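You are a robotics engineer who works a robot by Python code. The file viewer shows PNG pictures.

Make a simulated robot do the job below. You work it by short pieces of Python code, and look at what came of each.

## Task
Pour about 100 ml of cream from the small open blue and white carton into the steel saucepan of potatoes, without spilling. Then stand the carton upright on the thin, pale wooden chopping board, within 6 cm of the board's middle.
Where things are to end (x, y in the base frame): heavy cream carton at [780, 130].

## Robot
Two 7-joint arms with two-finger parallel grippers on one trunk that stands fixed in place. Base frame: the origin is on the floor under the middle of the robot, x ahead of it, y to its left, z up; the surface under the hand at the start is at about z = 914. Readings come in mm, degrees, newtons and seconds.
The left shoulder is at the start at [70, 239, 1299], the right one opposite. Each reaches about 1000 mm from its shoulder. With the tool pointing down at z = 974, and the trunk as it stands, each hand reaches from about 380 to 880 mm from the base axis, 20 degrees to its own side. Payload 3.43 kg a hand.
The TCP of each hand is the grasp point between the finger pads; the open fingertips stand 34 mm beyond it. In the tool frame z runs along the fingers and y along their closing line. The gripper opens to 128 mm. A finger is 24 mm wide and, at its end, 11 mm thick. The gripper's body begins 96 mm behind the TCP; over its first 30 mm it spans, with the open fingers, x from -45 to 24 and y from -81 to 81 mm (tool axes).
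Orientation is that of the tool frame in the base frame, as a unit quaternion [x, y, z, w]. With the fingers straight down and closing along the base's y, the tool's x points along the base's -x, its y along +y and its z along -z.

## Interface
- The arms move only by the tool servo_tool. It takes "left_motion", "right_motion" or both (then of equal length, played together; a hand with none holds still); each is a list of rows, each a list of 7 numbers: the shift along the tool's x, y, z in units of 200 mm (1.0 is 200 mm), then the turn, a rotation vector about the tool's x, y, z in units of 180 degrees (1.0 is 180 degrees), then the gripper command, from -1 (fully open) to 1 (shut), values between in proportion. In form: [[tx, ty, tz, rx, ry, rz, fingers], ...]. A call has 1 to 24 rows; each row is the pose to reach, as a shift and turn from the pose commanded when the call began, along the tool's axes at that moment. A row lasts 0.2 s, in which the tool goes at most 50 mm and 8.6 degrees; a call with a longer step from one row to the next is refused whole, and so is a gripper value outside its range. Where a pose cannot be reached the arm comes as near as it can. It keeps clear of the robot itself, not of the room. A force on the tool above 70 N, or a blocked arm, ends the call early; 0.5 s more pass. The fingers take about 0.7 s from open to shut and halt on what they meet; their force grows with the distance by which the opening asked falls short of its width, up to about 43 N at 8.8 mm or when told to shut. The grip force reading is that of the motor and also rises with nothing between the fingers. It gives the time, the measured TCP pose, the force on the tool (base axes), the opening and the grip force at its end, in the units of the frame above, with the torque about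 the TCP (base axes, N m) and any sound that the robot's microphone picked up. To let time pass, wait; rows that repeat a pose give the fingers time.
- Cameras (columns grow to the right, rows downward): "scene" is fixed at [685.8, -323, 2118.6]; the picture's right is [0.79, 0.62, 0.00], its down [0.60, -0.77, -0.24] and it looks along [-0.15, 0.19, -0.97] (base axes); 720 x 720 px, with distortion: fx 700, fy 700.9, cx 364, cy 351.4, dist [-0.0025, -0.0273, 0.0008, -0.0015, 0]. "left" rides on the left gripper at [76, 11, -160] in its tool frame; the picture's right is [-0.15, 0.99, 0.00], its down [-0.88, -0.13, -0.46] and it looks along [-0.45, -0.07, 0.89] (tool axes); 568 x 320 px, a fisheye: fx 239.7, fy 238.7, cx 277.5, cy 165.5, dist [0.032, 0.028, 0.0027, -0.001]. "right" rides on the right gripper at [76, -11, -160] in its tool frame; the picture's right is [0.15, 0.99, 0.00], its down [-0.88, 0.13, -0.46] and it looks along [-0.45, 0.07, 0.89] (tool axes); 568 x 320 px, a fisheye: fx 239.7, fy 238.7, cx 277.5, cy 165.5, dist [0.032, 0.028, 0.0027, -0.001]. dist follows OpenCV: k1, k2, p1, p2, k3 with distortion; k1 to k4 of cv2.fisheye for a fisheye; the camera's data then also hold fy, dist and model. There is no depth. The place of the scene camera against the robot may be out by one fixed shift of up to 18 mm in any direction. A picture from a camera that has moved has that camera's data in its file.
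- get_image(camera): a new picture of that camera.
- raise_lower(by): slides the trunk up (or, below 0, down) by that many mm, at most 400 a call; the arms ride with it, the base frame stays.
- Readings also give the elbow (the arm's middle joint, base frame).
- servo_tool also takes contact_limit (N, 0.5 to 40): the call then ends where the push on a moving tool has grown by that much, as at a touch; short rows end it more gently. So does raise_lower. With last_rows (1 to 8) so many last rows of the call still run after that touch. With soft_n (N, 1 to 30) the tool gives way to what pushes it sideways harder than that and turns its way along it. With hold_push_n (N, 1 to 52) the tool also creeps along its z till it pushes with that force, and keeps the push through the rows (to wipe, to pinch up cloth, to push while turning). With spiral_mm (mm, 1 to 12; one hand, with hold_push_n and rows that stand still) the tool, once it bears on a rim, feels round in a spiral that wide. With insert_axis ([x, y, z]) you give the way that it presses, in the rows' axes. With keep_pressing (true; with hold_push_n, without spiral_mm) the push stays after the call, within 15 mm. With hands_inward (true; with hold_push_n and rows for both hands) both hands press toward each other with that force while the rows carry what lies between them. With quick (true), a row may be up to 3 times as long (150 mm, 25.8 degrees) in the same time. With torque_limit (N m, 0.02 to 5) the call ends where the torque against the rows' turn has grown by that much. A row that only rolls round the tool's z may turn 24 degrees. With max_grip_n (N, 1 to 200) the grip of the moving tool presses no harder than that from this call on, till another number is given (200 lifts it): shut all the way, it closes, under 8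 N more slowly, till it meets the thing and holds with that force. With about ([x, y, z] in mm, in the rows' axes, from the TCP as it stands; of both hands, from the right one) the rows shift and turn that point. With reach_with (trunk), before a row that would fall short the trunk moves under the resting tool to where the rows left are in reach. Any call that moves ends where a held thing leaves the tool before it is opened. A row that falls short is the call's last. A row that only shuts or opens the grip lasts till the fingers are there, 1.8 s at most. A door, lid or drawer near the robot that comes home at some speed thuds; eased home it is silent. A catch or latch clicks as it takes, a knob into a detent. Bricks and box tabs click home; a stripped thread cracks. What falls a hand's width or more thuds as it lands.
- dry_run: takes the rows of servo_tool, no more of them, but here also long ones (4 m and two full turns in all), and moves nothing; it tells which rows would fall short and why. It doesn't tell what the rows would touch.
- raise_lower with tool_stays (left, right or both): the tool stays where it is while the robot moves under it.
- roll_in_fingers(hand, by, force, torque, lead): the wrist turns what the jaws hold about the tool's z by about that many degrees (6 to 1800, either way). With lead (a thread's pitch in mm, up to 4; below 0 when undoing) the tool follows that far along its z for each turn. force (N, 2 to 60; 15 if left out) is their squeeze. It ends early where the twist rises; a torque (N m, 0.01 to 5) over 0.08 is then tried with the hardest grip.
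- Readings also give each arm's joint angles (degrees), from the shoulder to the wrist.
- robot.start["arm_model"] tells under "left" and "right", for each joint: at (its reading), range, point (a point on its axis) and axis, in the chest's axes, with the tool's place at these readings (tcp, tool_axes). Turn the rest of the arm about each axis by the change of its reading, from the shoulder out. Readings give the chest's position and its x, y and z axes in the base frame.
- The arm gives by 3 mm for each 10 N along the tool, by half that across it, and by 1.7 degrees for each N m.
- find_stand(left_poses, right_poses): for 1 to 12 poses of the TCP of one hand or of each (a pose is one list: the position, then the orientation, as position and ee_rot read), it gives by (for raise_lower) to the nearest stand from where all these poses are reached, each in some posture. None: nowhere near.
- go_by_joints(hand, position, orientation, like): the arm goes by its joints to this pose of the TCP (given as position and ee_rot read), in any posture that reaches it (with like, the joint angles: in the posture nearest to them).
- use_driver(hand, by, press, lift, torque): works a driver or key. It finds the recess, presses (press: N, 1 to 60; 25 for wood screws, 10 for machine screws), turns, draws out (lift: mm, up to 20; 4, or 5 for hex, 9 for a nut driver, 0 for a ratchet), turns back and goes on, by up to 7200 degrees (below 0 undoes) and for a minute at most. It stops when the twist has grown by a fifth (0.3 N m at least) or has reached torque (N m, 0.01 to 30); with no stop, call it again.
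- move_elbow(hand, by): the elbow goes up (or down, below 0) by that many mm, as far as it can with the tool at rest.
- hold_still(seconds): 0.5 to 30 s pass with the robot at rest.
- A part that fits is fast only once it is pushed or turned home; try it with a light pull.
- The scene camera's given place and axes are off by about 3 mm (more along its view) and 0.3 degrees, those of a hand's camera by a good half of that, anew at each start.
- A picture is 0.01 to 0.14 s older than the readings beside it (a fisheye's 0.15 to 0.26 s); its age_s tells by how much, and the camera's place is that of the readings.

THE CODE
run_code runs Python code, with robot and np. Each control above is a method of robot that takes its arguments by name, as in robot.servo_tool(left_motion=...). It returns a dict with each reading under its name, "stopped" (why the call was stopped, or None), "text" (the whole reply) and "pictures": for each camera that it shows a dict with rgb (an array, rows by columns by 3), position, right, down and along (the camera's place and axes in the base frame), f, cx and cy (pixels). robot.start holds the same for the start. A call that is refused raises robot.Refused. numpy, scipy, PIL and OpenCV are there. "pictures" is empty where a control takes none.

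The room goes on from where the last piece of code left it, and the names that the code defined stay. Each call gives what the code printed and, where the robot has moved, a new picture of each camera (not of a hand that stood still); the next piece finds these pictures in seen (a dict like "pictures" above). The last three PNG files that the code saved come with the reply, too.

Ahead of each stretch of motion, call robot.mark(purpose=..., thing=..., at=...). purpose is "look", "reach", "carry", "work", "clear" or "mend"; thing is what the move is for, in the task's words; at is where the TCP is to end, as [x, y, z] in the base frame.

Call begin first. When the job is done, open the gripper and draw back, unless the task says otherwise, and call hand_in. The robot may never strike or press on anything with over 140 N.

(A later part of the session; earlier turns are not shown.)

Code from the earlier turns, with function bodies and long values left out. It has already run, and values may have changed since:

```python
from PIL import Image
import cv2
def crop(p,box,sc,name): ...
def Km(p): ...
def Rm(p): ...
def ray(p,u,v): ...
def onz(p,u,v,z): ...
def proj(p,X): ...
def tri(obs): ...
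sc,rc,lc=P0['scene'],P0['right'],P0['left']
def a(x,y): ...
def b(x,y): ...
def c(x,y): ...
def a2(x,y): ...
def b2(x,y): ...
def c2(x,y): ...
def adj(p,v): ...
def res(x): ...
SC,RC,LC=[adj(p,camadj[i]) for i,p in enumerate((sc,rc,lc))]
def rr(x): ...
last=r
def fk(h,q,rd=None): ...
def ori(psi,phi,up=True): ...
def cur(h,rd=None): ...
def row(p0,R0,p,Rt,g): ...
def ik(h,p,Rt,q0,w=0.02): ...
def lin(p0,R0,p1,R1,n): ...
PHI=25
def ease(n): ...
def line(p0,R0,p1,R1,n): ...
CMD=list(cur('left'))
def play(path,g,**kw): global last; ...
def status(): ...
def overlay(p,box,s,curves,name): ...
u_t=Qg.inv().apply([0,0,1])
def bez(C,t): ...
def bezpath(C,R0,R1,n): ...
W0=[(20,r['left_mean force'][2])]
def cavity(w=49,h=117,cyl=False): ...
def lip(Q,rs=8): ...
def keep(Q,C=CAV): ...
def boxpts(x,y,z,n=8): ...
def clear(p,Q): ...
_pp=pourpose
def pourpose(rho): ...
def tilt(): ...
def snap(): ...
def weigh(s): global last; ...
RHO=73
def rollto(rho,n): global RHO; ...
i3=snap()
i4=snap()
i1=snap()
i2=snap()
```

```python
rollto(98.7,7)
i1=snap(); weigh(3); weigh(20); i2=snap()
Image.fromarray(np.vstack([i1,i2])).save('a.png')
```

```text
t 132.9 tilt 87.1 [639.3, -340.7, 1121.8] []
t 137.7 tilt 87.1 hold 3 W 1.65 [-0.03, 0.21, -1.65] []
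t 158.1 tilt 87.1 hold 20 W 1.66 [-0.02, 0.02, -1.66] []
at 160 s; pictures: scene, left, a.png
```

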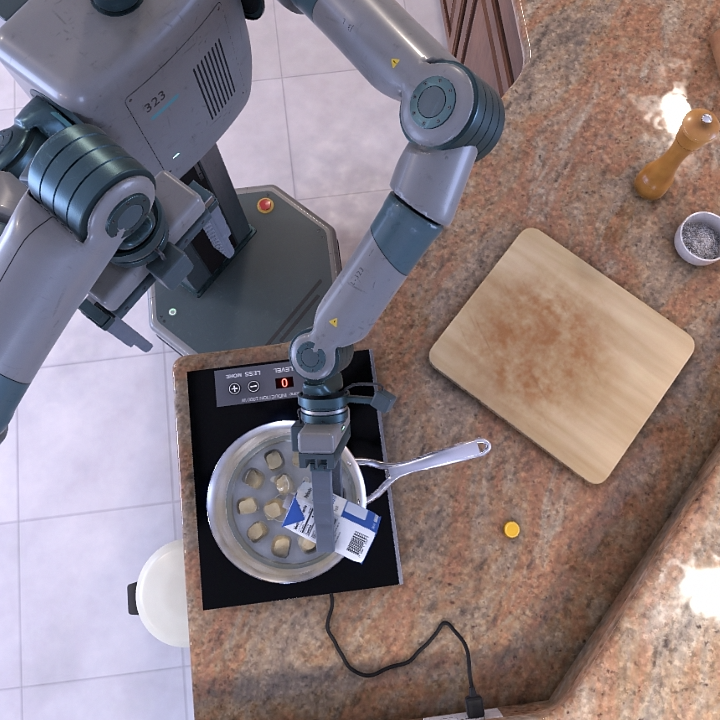

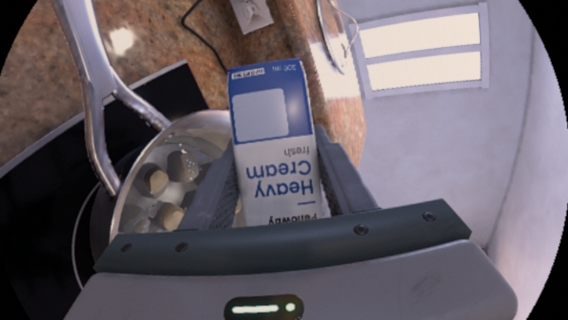

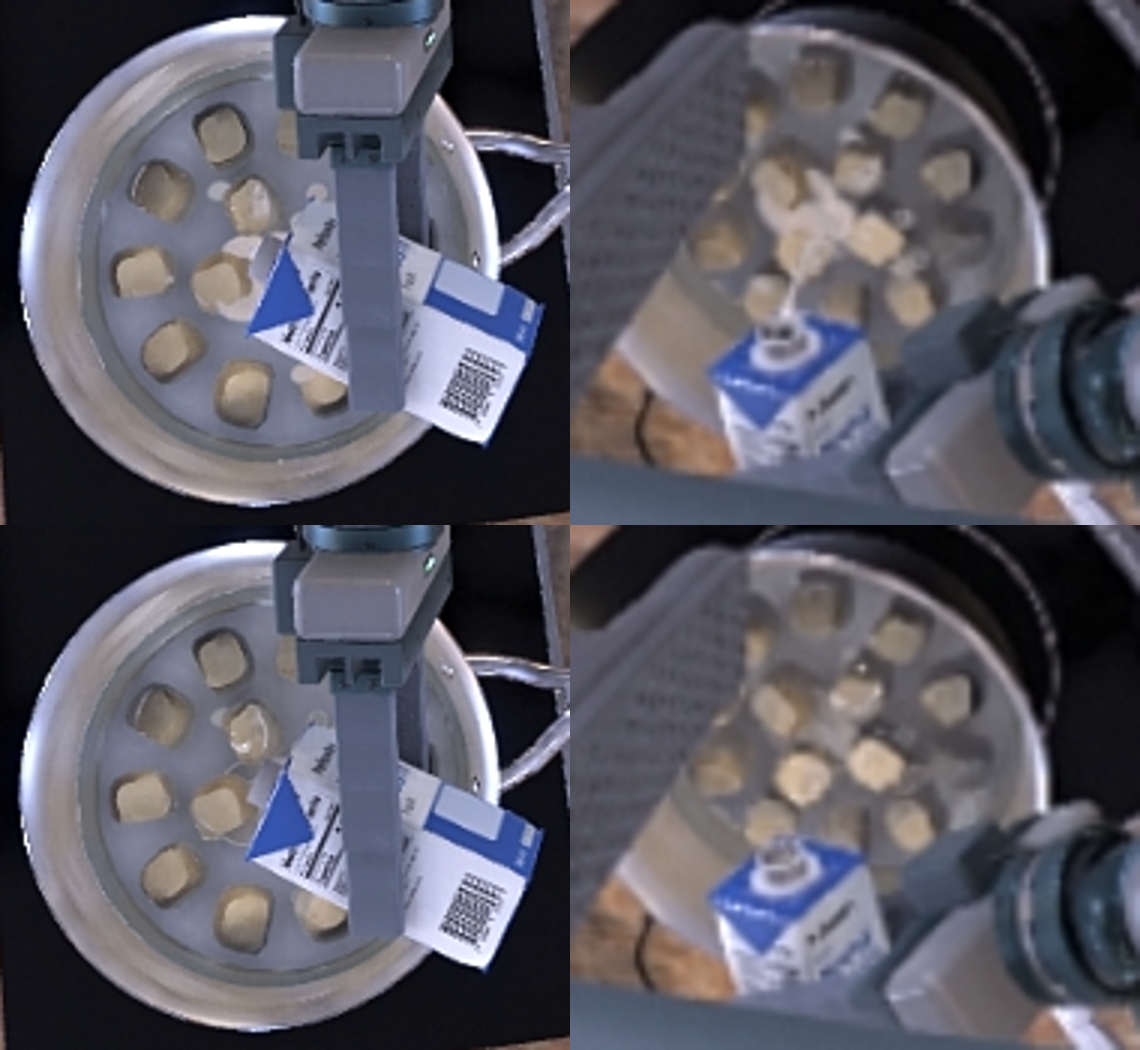

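```python
over=np.array([622,-318,1178.])
back=[]
for e in ease(18):
    p,Q=pourpose(RHO*(1-e)); back.append((p+[0,0,10*min(1,2*e)],Q))
print(min(min(clear(p,Q).values()) for p,Q in back))
Rb=ori(-35,PHI,False); B=np.array([779,131,1012.])
p1=back[-1][0]
carry=bezpath([p1,[635,-150,1195],[720,60,1200],[779,131,1150],B],back[-1][1],Rb,24)
print([tuple(p.round()) for p,Q in carry][4:16:2])
d=robot.dry_run(left_motion=[row(*CMD,p,Q,1) for p,Q in back[1::2]+carry[1::2]])['text']; print(d)
if 'every row' in d:
    robot.mark(purpose='work',thing='end the pour: right the cream carton over the saucepan',at=p1.tolist())
    r=play(back,1); print(tilt(),r['left_position'])
    if not r['stopped']:
        robot.mark(purpose='carry',thing='cream carton to the chopping board',at=[779,131,992])
        r=play(carry,1); status()
```

```text
16
[(np.float64(630.0), np.float64(-254.0), np.float64(1190.0)), (np.float64(641.0), np.float64(-201.0), np.float64(1191.0)), (np.float64(658.0), np.float64(-140.0), np.float64(1191.0)), (np.float64(679.0), np.float64(-73.0), np.float64(1187.0)), (np.float64(705.0), np.float64(-7.0), np.float64(1177.0)), (np.float64(733.0), np.float64(53.0), np.float64(1157.0))]
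every row is in reach
0.28750888544159797 [620.7, -317.9, 1190.1]
time_s: 174.9
left_position: [778.5, 132.6, 1014.9]
left_ee_rot: [0.254, 0.804, -0.163, 0.513]
left_force: [-0.1, 0.0, -2.3]
left_torque: [0.02, -0.01, -0.01]
left_opening: 55.4
left_grasp_force: 11.6
left_joint angles: [65.9, 42.9, -82.6, 97.1, 27.8, -25.5, 48.8]
left_elbow: [378.6, 508.6, 1167.6]
right_position: [369.3, -242.4, 1408.8]
right_ee_rot: [0.0, 1.0, 0.0, -0.001]
right_force: [-0.3, 0.2, -0.4]
right_torque: [0.03, 0.0, -0.02]
right_opening: 128.0
right_grasp_force: 0.1
right_joint angles: [123.5, 47.7, -68.5, 118.7, -43.9, 115.0, -93.7]
right_elbow: [322.0, -534.8, 1482.0]
left joints allow a turn about the tool's z of: [320.0, -210.0]
trunk travel left (down, up): [-779.0, 161.0]
chest position: [5.3, -0.7, 1299.5]
chest axes: [[1.0, 0.0, -0.0039], [0.0, 1.0, 0.0001], [0.0039, -0.0001, 1.0]]
err [-0.5  1.6  2.9] [-0.13 -0.04 -0.12]
at 175 s; pictures: scene, left
```

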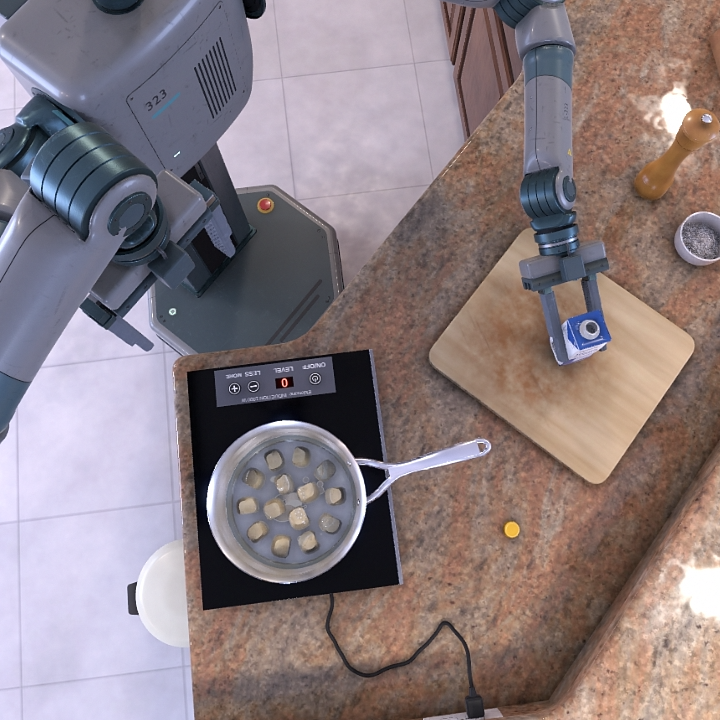

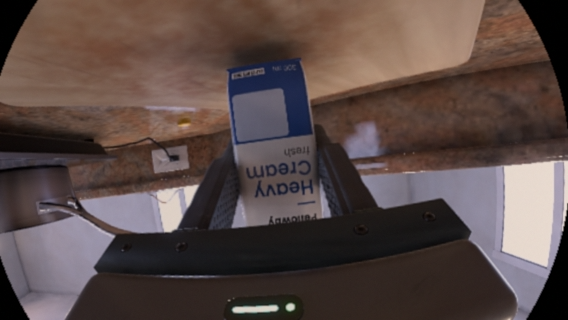

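```python
robot.mark(purpose='carry',thing='cream carton onto the chopping board',at=[779,131,992])
r=play(lin(CMD[0],CMD[1],[779,130.5,980],Rb,12),1,contact_limit=3); status()
```

```text
STOP stopped in row 9 (left hand): the force on the tool changed by as much as was asked; the commanded pose now lies on the row's line, as far along as the tool got
time_s: 178.7
left_position: [777.1, 130.1, 998.8]
left_ee_rot: [0.254, 0.803, -0.163, 0.514]
left_force: [1.5, -0.2, 0.2]
left_torque: [-0.09, -0.06, 0.0]
left_opening: 55.4
left_grasp_force: 11.1
left_joint angles: [63.8, 42.3, -81.7, 95.8, 26.3, -24.5, 48.7]
left_elbow: [376.3, 504.1, 1152.8]
right_position: [369.6, -242.5, 1408.6]
right_ee_rot: [0.0, 1.0, 0.0, -0.002]
right_force: [0.0, -0.2, 0.4]
right_torque: [0.0, -0.01, 0.02]
right_opening: 128.0
right_grasp_force: 0.1
right_joint angles: [123.4, 47.7, -68.5, 118.6, -43.9, 115.0, -93.7]
right_elbow: [322.0, -534.8, 1482.0]
left joints allow a turn about the tool's z of: [320.0, -220.0]
trunk travel left (down, up): [-780.0, 160.0]
chest position: [5.3, -0.8, 1299.4]
chest axes: [[1.0, 0.0, -0.0039], [0.0, 1.0, 0.0001], [0.0039, -0.0001, 1.0]]
stopped in row 9 (left hand): the force on the tool changed by as much as was asked; the commanded pose now lies on the row's line, as far along as the tool got
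err [0. 0. 0.] [0. 0. 0.]
at 179 s; pictures: scene, left
```

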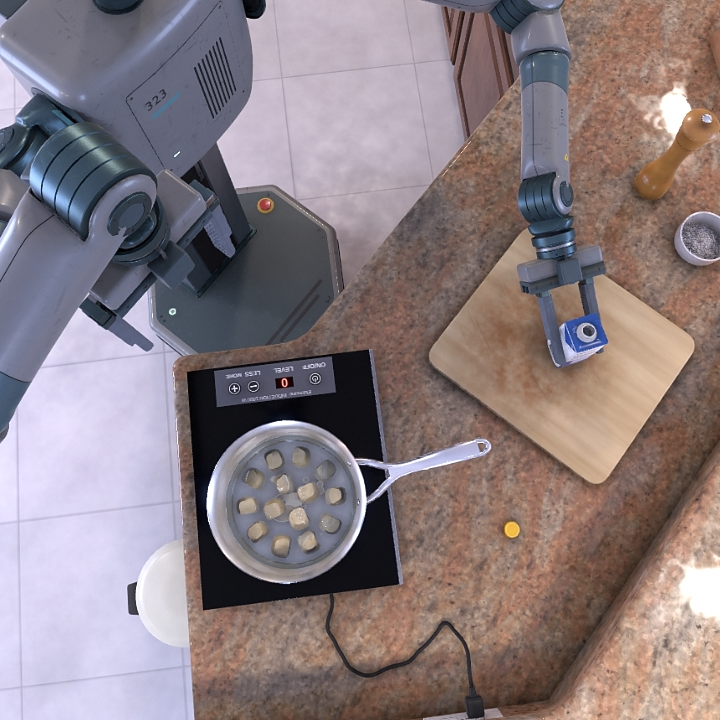

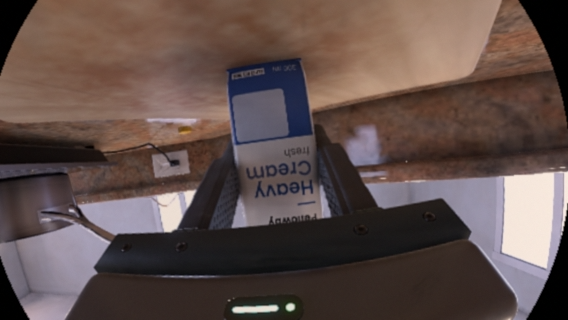

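```python
w=weigh(1.5)
if w<0.8:
    p0,Q0=CMD; zt=Q0.apply([0,0,1]); end=p0-170*zt+[0,0,70]
    robot.mark(purpose='clear',thing='cream carton',at=end.tolist())
    r=play([(p0,Q0)]*2,[-0.1,-0.6]); print(r['left_opening'])
    if r['left_opening']>85:
        r=play(bezpath([p0,p0-120*zt,end],Q0,Q0,10),list(np.linspace(-0.6,-1,10))); status()
```

```text
t 184.5 tilt 0.2 hold 1.5 W -0.14 [0.38, -0.2, 0.14] []
102.5
time_s: 188.9
left_position: [652.9, 221.2, 1139.7]
left_ee_rot: [0.253, 0.804, -0.162, 0.513]
left_force: [0.1, -0.2, 0.1]
left_torque: [-0.02, 0.0, 0.01]
left_opening: 128.0
left_grasp_force: 0.1
left_joint angles: [75.0, 65.3, -81.4, 124.8, 39.7, -33.6, 47.6]
left_elbow: [274.1, 615.4, 1251.5]
right_position: [369.3, -241.8, 1408.6]
right_ee_rot: [0.0, 1.0, 0.0, -0.001]
right_force: [0.3, 0.1, 0.4]
right_torque: [-0.03, 0.02, 0.01]
right_opening: 128.0
right_grasp_force: 0.0
right_joint angles: [123.5, 47.6, -68.5, 118.4, -43.9, 115.2, -93.8]
right_elbow: [323.0, -536.2, 1479.7]
left joints allow a turn about the tool's z of: [290.0, -210.0]
trunk travel left (down, up): [-780.0, 160.0]
chest position: [4.0, 0.5, 1298.2]
chest axes: [[1.0, 0.0, -0.0033], [0.0, 1.0, -0.0004], [0.0033, 0.0004, 1.0]]
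err [ 2.04  2.22 -0.25] [0.08 0.14 0.16]
at 189 s; pictures: scene, left
```

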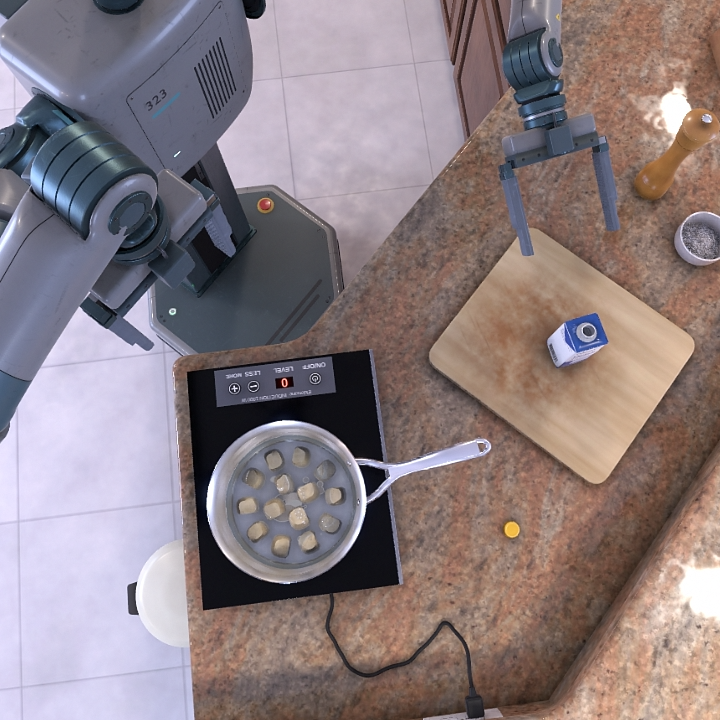

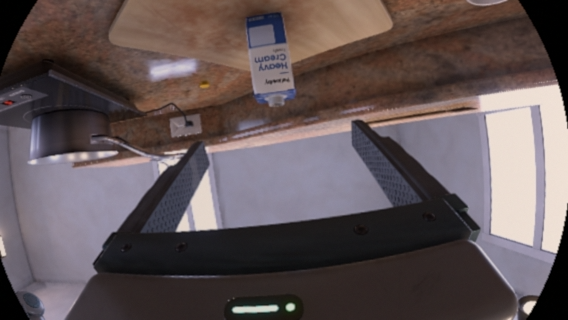

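```python
E=seen['scene']
print('carton',tri([(SC,586,331),(seen['left'],276,103)]))
print('board middle',np.mean([onz(SC,u,v,931) for u,v in [(527,226),(698,342),(600,487),(426,357)]],axis=0))
bx=(170,220,710,640)
Image.fromarray(np.vstack([np.array(Image.fromarray(x['rgb']).crop(bx).resize((1080,840),Image.BICUBIC)) for x in (sc,E)])).save('a.png')
d=np.abs(cv2.GaussianBlur(E['rgb'],(3,3),0).astype(int)-cv2.GaussianBlur(sc['rgb'],(3,3),0)).max(2)
Image.fromarray(np.clip(d*4,0,255).astype('uint8')).save('b.png')
```

```text
carton (array([ 777.71,  129.93, 1060.37]), [array([ 1.1, -0.3]), array([-1.2, -0.3])])
board middle [774.5  128.41 931.  ]
at 189 s; pictures: a.png, b.png
```

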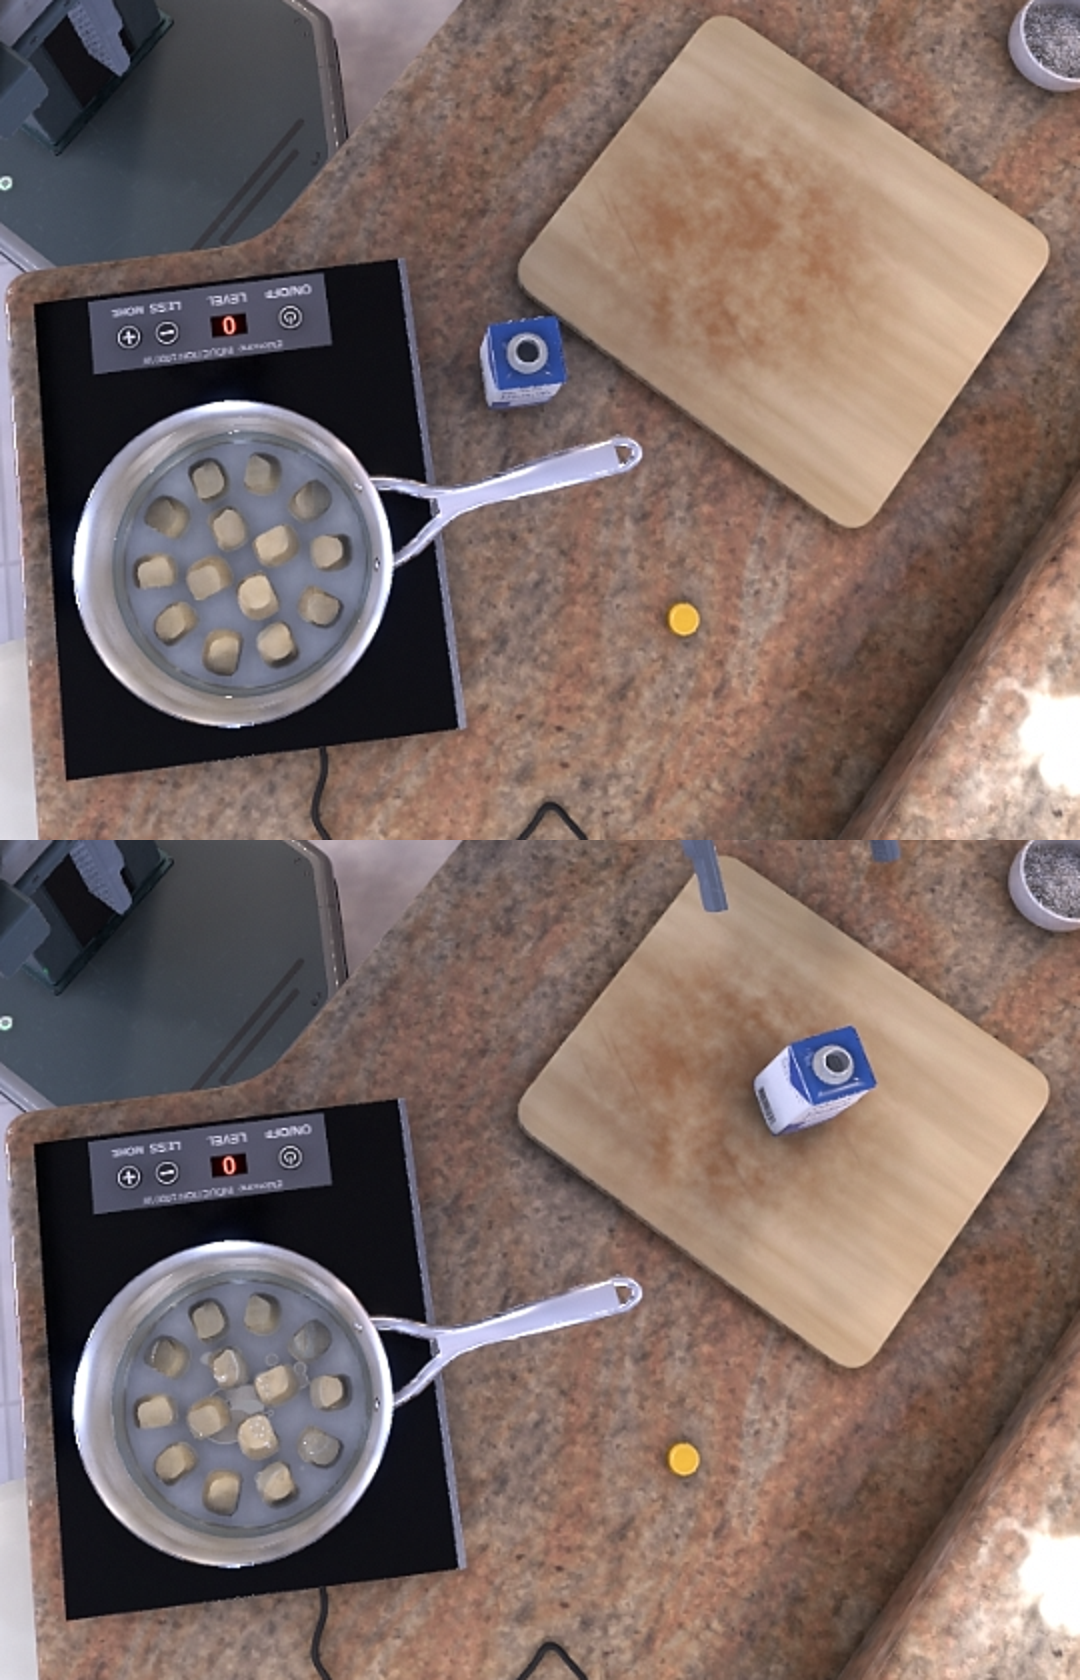

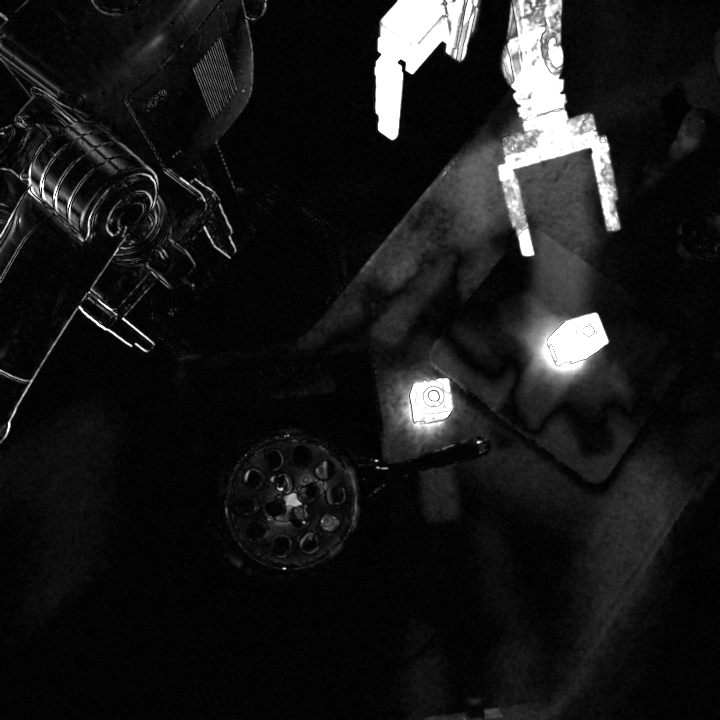

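Request:
hand_in()

```text
Handed in.
```

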